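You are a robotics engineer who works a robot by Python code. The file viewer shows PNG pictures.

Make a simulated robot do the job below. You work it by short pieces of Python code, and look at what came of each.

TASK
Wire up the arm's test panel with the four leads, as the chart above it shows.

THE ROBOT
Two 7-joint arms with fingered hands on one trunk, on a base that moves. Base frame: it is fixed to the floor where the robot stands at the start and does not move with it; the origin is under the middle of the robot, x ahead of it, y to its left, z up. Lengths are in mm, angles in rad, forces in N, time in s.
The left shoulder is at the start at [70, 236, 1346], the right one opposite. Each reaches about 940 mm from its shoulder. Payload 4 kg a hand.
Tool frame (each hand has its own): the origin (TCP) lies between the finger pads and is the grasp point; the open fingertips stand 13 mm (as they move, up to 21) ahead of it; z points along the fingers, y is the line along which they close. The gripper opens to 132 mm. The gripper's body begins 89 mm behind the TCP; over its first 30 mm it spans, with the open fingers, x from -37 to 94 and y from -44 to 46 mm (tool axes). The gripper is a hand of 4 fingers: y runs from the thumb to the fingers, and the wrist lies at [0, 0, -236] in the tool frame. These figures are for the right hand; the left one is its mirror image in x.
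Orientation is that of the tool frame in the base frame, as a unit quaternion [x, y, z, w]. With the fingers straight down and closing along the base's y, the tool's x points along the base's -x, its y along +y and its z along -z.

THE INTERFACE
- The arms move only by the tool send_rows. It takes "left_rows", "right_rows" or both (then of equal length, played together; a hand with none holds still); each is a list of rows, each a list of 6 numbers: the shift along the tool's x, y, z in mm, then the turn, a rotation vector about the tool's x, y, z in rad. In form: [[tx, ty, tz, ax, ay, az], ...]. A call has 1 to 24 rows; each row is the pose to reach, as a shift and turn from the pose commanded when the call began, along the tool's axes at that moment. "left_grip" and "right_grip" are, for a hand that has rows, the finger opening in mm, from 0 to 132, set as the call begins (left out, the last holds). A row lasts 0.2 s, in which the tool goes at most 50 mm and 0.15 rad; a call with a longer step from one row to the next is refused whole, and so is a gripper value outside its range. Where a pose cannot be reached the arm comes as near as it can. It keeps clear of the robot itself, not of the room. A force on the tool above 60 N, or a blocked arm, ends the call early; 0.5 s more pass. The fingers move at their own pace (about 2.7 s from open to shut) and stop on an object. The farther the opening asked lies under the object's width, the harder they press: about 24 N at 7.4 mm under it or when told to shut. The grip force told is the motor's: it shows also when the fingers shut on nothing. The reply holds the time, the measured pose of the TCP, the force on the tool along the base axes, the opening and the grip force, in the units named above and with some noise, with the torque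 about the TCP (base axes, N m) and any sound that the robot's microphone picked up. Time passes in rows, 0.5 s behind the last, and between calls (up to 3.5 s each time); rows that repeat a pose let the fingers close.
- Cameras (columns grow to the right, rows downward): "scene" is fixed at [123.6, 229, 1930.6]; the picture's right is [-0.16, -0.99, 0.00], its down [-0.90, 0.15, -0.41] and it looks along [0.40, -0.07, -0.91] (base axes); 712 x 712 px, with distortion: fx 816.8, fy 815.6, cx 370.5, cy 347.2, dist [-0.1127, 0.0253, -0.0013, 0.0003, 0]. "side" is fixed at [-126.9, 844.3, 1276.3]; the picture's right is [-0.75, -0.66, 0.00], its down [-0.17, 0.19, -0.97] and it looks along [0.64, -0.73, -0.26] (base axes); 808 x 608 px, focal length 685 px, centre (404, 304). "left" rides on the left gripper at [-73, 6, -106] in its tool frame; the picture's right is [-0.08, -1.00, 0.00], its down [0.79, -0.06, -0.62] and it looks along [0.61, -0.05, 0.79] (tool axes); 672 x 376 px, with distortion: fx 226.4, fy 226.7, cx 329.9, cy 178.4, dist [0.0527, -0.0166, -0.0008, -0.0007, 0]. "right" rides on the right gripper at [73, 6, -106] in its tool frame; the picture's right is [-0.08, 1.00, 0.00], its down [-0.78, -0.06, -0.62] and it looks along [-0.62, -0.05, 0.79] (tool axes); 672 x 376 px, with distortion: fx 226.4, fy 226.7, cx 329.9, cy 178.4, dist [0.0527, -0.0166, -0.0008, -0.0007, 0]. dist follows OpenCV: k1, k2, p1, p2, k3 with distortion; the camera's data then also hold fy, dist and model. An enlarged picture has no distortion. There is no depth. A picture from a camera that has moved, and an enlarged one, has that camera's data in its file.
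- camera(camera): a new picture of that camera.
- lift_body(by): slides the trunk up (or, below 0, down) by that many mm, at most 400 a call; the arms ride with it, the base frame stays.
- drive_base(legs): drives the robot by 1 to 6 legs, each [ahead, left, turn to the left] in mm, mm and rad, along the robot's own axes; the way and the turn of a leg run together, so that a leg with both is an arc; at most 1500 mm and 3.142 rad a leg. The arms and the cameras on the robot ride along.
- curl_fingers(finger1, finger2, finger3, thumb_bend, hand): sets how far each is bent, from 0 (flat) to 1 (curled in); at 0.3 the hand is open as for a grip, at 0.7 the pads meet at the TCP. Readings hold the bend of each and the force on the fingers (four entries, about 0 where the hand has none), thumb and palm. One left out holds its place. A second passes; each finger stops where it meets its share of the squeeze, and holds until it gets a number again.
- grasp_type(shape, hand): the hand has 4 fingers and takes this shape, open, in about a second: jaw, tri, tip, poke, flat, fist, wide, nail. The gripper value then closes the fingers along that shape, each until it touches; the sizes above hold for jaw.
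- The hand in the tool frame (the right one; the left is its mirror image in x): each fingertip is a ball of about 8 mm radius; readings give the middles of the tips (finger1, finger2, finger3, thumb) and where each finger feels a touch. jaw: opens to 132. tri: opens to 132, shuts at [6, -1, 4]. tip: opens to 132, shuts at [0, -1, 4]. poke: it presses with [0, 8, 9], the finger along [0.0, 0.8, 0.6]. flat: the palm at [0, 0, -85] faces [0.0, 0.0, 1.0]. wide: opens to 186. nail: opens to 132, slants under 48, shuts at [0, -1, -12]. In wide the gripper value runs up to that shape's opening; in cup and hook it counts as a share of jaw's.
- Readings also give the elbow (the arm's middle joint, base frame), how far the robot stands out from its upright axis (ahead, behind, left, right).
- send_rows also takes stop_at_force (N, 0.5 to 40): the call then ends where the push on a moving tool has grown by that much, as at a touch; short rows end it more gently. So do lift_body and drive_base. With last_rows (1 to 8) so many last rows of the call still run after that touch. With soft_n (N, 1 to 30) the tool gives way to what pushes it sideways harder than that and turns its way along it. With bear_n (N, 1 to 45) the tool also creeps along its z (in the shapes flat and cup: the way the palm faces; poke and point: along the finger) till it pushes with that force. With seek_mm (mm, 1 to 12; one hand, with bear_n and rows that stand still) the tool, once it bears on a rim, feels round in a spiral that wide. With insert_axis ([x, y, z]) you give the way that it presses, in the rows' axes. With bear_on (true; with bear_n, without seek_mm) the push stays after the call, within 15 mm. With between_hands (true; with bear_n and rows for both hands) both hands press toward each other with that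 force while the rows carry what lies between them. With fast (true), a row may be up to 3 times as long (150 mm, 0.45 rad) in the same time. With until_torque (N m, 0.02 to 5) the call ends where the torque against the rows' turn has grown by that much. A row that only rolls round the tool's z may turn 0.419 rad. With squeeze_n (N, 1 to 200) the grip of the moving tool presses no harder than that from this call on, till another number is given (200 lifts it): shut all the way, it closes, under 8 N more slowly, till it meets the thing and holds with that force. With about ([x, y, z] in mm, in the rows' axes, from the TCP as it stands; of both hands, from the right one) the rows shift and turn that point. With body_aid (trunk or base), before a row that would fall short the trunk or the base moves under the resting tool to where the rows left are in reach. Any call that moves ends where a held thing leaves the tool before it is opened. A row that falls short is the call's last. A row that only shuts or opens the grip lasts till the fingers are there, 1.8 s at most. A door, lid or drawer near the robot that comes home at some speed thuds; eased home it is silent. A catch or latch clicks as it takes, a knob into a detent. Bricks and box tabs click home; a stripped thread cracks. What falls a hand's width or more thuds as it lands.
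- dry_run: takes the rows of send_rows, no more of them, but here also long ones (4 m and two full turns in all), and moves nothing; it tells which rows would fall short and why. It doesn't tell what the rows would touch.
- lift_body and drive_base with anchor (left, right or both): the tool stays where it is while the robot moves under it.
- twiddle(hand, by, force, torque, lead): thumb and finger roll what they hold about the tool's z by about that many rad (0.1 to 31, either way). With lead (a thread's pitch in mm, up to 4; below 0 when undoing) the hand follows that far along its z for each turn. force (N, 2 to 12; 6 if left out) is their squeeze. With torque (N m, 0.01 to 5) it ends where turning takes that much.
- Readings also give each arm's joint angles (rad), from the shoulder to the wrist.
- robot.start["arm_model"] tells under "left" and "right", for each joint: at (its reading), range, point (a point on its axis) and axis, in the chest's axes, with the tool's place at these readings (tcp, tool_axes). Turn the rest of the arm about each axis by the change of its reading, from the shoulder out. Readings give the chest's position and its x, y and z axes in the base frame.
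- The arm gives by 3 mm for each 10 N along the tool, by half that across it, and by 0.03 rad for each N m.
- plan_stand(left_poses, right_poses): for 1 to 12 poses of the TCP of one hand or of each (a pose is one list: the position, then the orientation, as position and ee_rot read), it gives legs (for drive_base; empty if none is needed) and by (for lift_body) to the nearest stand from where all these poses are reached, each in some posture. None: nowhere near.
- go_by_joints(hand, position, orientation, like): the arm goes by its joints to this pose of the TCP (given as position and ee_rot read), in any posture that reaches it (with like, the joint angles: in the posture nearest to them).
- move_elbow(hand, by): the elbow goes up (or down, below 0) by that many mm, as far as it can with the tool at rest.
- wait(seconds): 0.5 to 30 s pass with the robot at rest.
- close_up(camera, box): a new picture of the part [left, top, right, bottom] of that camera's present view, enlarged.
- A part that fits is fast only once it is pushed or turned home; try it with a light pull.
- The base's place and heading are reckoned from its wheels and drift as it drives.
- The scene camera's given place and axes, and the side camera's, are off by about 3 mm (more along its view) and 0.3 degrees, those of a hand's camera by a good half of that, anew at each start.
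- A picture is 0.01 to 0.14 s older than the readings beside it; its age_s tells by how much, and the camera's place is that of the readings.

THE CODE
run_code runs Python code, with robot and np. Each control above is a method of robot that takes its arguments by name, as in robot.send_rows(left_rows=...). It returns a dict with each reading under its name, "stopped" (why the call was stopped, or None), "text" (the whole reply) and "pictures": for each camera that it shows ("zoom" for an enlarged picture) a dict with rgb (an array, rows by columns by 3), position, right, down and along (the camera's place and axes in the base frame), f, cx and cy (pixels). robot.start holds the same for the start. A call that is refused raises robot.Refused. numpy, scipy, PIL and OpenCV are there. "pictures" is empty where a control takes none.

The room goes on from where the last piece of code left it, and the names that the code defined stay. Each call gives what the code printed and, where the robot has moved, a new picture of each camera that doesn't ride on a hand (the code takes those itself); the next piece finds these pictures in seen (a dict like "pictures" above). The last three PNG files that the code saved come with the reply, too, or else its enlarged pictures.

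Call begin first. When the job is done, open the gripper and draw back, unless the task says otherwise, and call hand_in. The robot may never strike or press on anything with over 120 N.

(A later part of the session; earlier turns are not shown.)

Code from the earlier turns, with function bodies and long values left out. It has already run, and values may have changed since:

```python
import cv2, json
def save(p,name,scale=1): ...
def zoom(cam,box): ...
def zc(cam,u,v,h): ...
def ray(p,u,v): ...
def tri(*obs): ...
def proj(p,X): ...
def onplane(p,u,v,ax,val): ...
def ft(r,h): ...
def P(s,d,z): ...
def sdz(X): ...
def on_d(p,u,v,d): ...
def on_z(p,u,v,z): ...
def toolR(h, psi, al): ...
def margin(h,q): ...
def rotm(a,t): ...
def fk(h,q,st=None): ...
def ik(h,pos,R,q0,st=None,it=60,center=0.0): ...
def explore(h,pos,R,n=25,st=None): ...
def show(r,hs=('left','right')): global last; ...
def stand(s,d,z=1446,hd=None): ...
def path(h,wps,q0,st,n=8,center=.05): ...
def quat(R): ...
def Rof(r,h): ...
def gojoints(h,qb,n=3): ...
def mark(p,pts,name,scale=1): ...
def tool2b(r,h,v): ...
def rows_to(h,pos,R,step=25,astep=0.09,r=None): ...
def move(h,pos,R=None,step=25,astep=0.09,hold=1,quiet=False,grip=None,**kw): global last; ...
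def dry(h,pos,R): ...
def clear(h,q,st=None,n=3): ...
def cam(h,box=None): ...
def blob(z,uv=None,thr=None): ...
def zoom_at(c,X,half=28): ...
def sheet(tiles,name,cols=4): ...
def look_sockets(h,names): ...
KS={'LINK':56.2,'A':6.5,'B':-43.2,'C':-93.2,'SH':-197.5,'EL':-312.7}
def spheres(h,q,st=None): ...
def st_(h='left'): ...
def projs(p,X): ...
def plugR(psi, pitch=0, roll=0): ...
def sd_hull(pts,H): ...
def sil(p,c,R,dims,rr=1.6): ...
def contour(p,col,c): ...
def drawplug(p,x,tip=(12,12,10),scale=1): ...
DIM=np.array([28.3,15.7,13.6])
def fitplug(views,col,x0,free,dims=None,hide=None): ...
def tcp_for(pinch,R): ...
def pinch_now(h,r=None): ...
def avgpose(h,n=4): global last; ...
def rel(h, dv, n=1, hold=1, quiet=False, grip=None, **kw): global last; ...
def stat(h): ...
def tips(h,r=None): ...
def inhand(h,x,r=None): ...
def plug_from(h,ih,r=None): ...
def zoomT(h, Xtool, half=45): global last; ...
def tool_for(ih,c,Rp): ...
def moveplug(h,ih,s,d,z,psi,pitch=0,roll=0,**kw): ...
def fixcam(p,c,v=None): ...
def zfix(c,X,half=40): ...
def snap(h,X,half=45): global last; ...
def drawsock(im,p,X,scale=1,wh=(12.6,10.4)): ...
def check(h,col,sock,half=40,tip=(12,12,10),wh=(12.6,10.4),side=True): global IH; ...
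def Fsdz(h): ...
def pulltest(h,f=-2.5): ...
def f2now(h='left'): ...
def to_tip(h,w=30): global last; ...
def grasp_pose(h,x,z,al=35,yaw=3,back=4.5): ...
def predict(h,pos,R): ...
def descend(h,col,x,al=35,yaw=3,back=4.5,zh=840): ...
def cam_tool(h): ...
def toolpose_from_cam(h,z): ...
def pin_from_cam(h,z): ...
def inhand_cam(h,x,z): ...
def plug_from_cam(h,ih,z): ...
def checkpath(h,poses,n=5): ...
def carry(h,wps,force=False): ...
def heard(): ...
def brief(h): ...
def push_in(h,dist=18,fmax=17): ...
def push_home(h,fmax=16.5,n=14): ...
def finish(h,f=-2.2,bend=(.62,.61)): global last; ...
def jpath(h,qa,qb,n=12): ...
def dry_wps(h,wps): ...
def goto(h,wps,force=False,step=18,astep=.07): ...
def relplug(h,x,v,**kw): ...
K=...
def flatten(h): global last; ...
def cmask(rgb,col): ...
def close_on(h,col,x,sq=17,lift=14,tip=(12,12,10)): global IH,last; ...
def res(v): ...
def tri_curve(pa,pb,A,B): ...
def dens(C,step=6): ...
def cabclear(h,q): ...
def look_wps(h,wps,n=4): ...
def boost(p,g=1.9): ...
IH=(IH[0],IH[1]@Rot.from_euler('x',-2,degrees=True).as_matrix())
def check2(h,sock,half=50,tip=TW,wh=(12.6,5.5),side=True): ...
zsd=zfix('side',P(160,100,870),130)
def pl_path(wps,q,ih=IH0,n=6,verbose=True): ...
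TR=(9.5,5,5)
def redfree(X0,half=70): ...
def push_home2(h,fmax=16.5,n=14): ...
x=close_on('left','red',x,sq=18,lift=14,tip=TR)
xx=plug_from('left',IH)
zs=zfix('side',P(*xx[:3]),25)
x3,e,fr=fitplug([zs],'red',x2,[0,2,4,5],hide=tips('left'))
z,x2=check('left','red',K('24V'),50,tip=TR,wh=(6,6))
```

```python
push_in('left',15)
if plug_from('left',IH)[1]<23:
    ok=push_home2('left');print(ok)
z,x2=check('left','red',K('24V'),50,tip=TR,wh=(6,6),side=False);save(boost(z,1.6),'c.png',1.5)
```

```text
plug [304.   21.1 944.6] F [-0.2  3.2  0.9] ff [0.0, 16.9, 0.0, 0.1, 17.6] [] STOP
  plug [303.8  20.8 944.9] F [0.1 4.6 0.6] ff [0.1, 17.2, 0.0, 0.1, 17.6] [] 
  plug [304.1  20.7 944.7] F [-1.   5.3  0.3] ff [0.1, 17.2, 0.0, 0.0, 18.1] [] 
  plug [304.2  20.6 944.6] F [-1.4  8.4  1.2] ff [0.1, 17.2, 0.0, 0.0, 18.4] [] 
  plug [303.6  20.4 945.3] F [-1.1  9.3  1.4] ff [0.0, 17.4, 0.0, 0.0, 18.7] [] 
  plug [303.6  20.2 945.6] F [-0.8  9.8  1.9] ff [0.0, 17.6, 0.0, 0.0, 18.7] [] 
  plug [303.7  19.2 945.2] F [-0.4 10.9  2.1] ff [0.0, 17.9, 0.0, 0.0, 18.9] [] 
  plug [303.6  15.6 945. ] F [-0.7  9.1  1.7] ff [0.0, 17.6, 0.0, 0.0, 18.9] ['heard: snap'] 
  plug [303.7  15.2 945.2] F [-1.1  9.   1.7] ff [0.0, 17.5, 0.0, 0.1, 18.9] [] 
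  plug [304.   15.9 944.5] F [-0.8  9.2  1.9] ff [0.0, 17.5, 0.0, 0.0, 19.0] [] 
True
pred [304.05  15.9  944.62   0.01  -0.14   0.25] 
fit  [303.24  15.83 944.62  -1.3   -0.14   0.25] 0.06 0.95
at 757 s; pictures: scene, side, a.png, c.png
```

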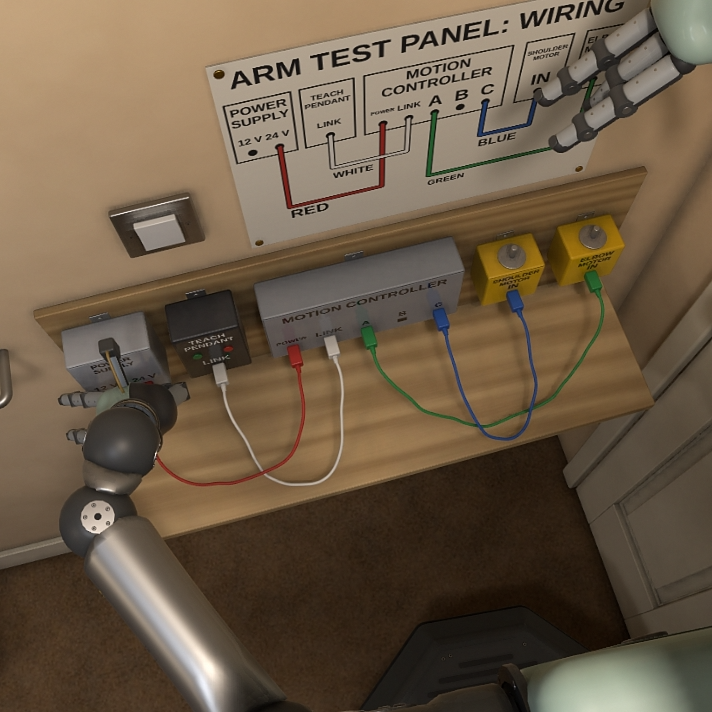

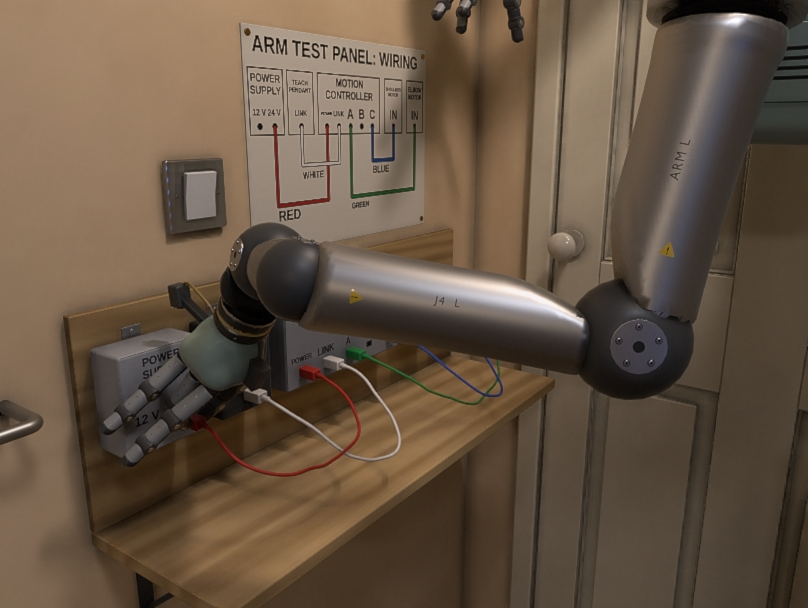

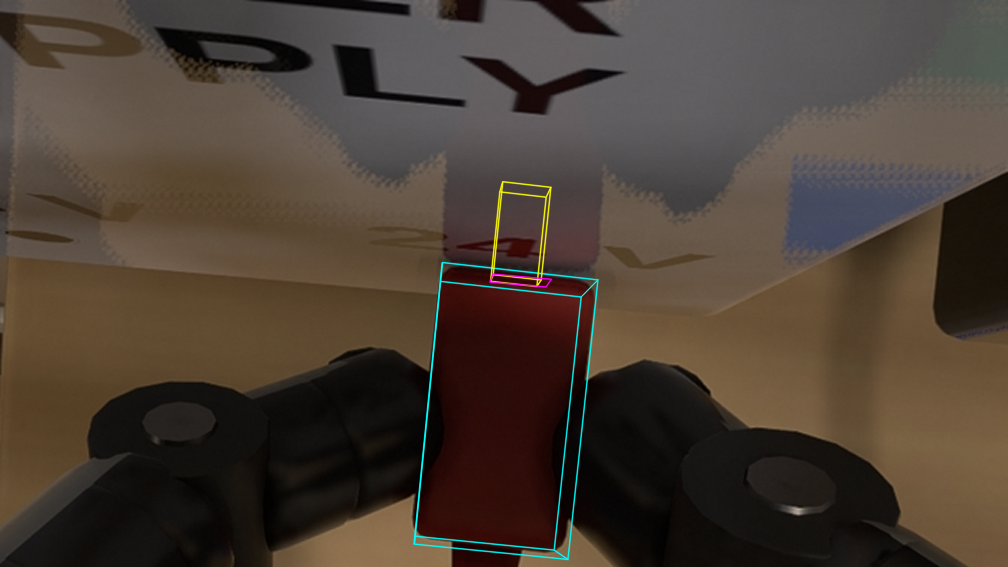

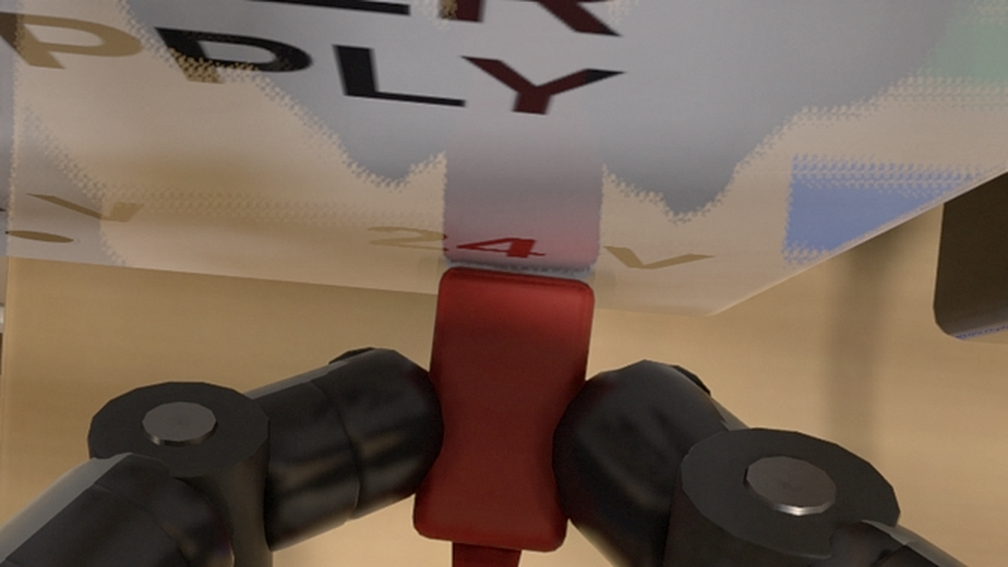

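```python
finish('left')
save(cam('left'),'a.png',1.5)
save(zfix('side',P(200,15,946),85),'b.png')
```

```text
plug [303.9  15.5 944.6] F [-1.  10.9  1.7] ff [0.0, 17.6, 0.1, 0.0, 19.3] [] 
  plug [303.9  15.7 944.6] F [-2.3  8.8  1.5] ff [0.0, 17.1, 0.0, 0.0, 18.8] [] 
  plug [303.9  16.  944.5] F [-1.2  4.6  2.5] ff [0.0, 16.5, 0.1, 0.0, 18.8] [] 
  plug [303.9  16.4 944.5] F [-1.1  0.2  1.3] ff [0.1, 16.7, 0.0, 0.1, 17.4] [] 
  plug [304.4  16.2 945.2] F [-0.1 -2.   1. ] ff [0.1, 16.7, 0.1, 0.1, 17.4] [] 
  plug [304.5  16.5 945.2] F [-0.4 -5.8  0.4] ff [0.0, 16.3, 0.1, 0.0, 17.0] [] 
  plug [304.6  16.2 945. ] F [-2.4 -0.5  1.6] ff [0.0, 16.2, 0.1, 0.0, 18.0] [] 
pinch [304.4  19.3 948.7] F(s,d,z) [0.2 1.  0. ] w 116.5 g 0.0 ff [0.0, 0.1, 0.0, 0.1, 0.0, 0.1]  
pinch [303.7  33.5 977.8] F(s,d,z) [0.1 0.5 0. ] w 116.4 g 0.0 ff [0.0, 0.0, 0.1, 0.1, 0.0, 0.0]  
pinch [304.3  59.4 987.3] F(s,d,z) [-0.1  0.4  0.6] w 116.4 g 0.1 ff [0.0, 0.0, 0.0, 0.0, 0.1, 0.0]
at 767 s; pictures: scene, side, a.png, b.png
```

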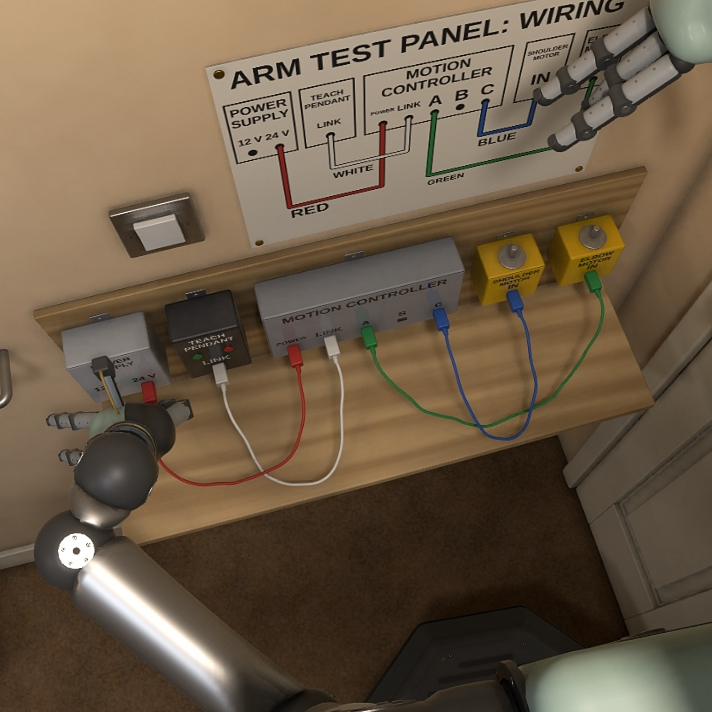

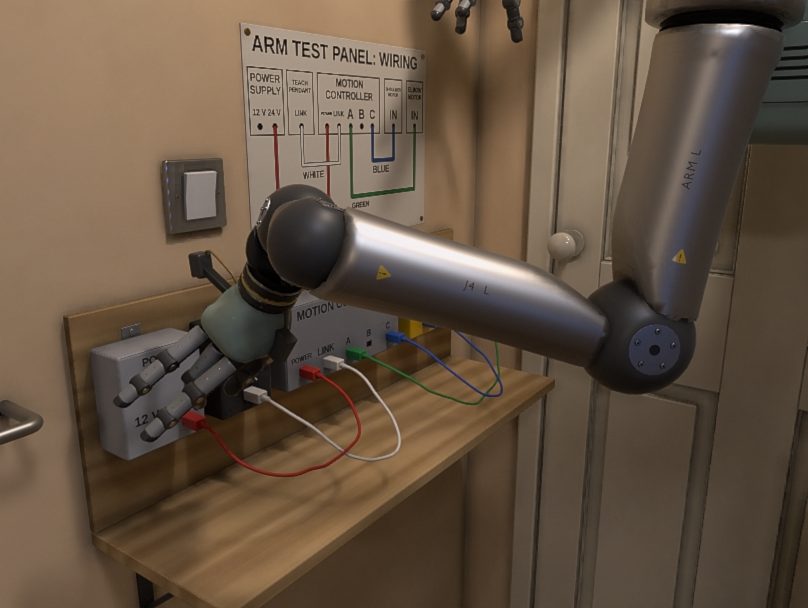

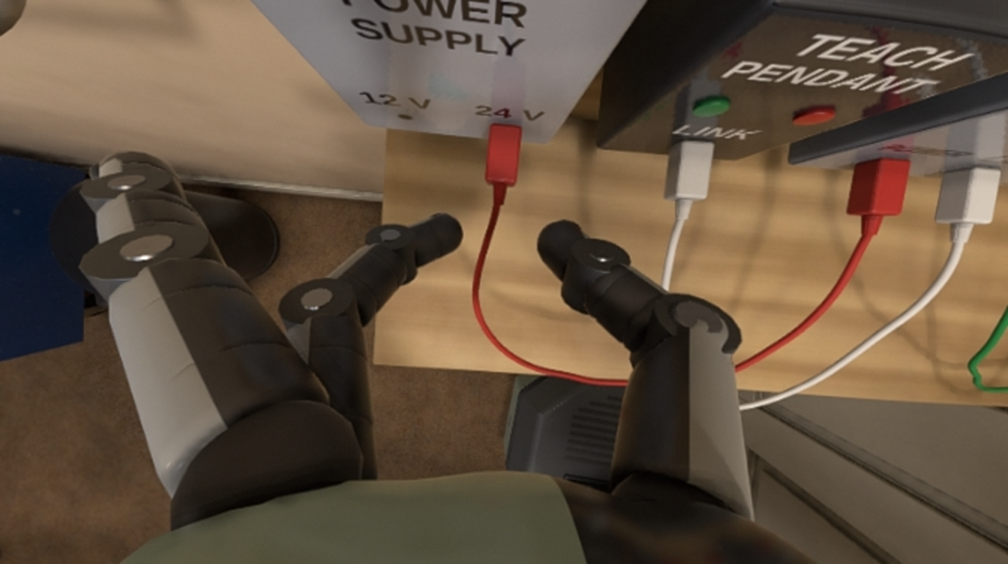

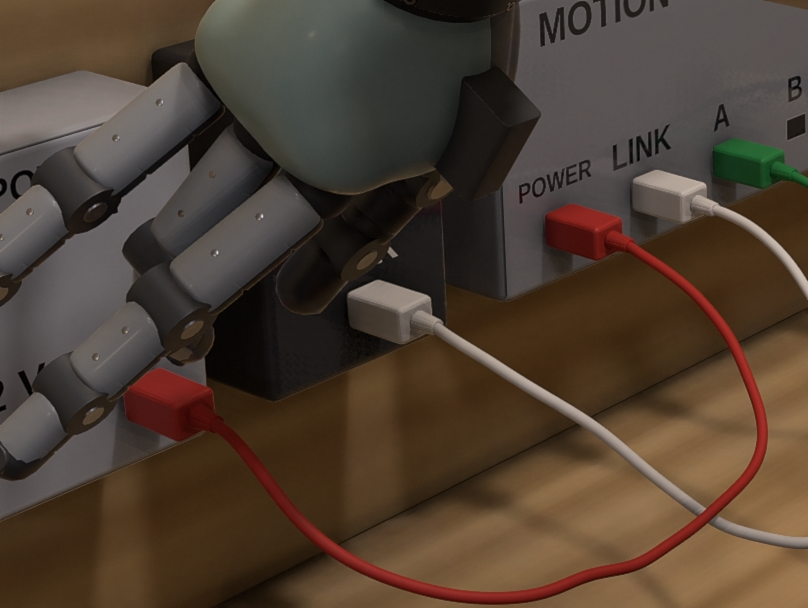

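```python
W=[(360,120,1020,12,34),(500,220,1040,25,34)]
look_wps('left',W);print(dry_wps('left',W))
goto('left',W)
last=robot.grasp_type(shape='jaw',hand='left')
last=robot.send_rows(left_rows=[[0]*6]*3,left_grip=132)
last=robot.wait(seconds=4);stat('left');print(last['right_gripper_width'],sdz(np.array(last['right_position'])))
rows=[];rows2=[]
for n,col in[('24V','red'),('TP','white'),('POWER','red'),('LINK','white'),('A','green'),('C','blue'),('SH','blue'),('EL','green')]:
    x0=np.r_[KS[n],16,945.7,0,0,0,DIM];a=zfix('scene',P(KS[n],10,952),30);b=zfix('side',P(KS[n],10,952),30)
    rows.append(cv2.resize(drawplug(boost(a,1.4),x0,(.1,.1,.1))[80:632,80:632],(300,300),interpolation=cv2.INTER_AREA))
    rows2.append(cv2.resize(boost(b,1.4)['rgb'][30:578,130:678],(300,300),interpolation=cv2.INTER_AREA))
save(np.vstack([np.hstack(rows[:4]),np.hstack(rows[4:])]),'a.png');save(np.vstack([np.hstack(rows2[:4]),np.hstack(rows2[4:])]),'b.png')
save(zoom('side',[200,10,520,270]),'c.png')
```

```text
(360, 120, 1020, 12, 34) way (60, 'spare', 'handle') (158, 'palm', 'white') | end [(114, 'spare', 'handle'), (144, 'cam', 'PS')] [(211, 'palm', 'white'), (239, 'spare', 'red'), (246, 'neck', 'white')] 0.0 0.0
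(500, 220, 1040, 25, 34) way (145, 'spare', 'handle') (243, 'palm', 'white') | end [(238, 'spare', 'handle'), (247, 'cam', 'handle')] [(348, 'palm', 'white'), (351, 'palm', 'red'), (373, 'neck', 'white')] 0.0 0.0
every row is in reach
left fingertips at the last pose, as now bent (base frame): [[273.0, 727.0, 1065.0], [308.0, 653.0, 1037.0], [241.0, 707.0, 1039.0], [331.0, 612.0, 1039.0]]
  path [ 360.  123. 1023.] (58, 'spare', 'handle') ikerr 0.0 margin 0.0
  path [ 500.  223. 1043.] (139, 'spare', 'handle') ikerr 0.0 margin 0.0
at [ 360.   118.8 1019.9] 0.1 [-0.194, 0.358, 0.737, 2.054, -1.457, -1.019, 2.908] [(113, 'spare', 'handle'), (144, 'cam', 'PS')]
at [ 499.8  219.3 1041.4] 0.3 [-0.623, 0.541, 1.028, 2.032, -1.276, -0.707, 3.009] [(237, 'spare', 'handle'), (248, 'cam', 'handle')]
pinch [ 499.9  219.6 1041.3] F(s,d,z) [-0.2  0.4  1.1] w 131.7 g 0.1 ff [0.0, 0.1, 0.0, 0.0, 0.0, 0.0]  
131.9 [-224.42   99.47 1416.7 ]
at 777 s; pictures: scene, side, a.png, b.png, c.png
```

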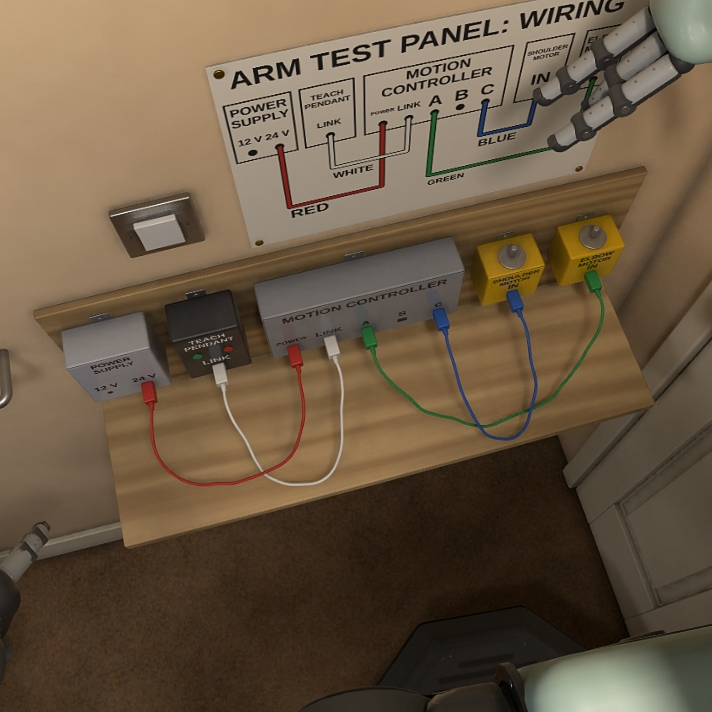

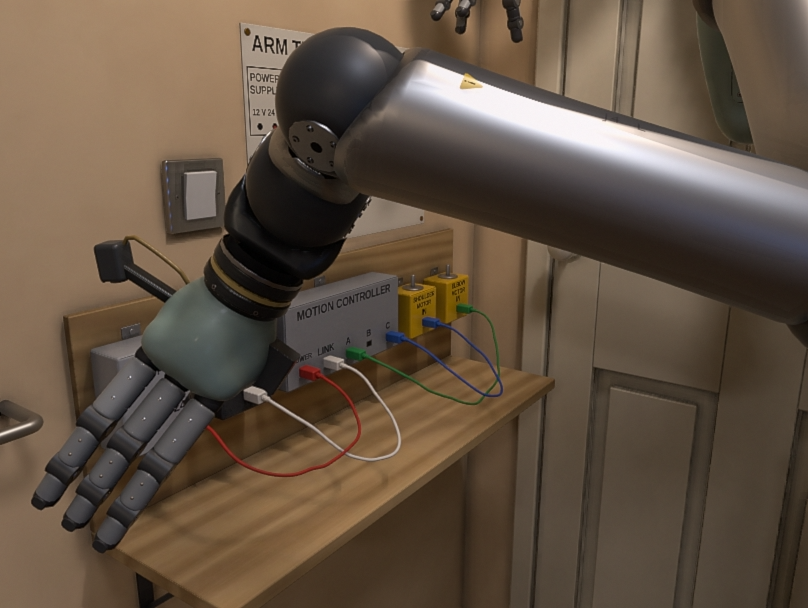

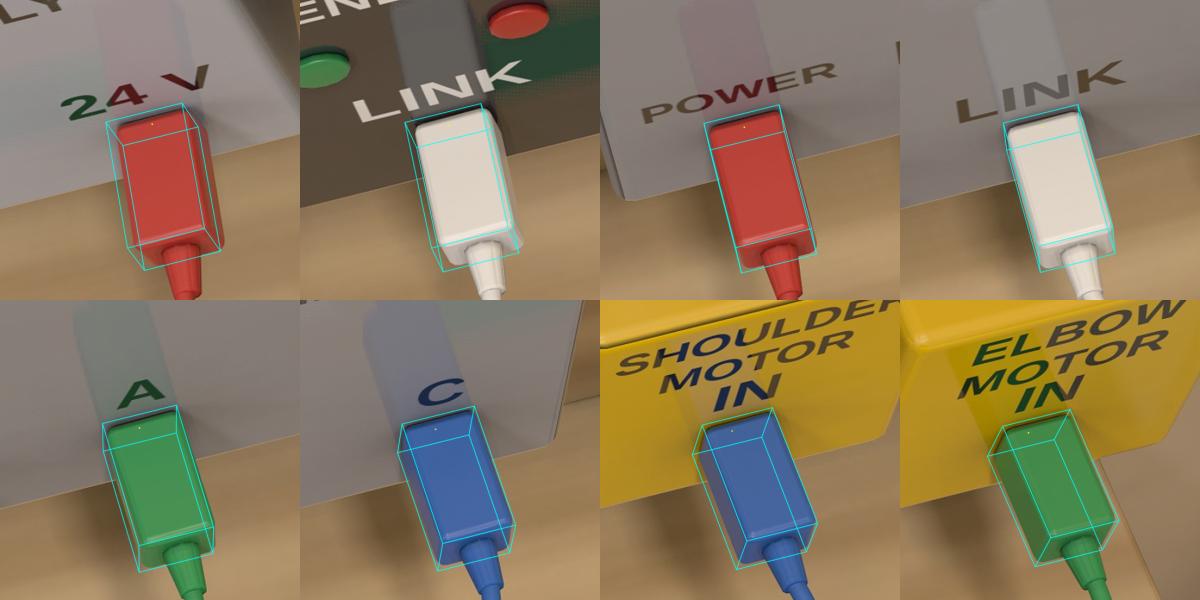

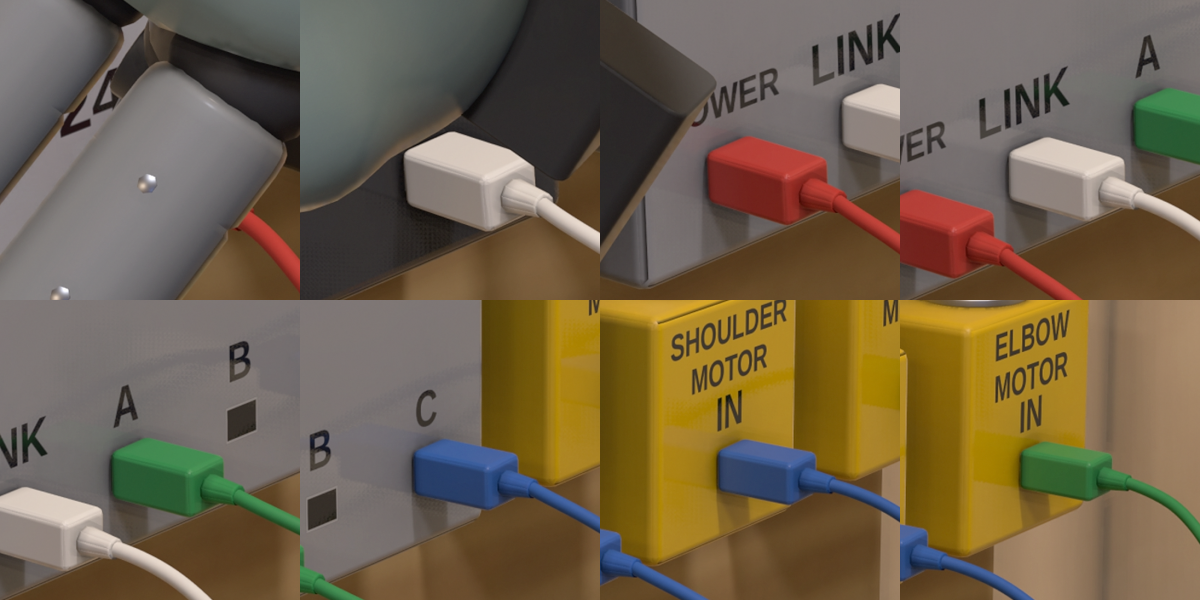

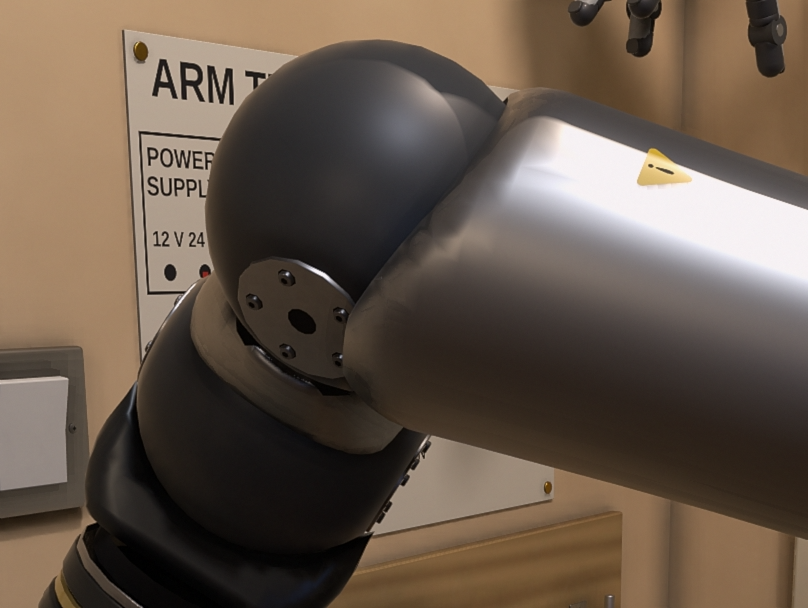

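Request:
hand_in()

```text
Handed in.
```

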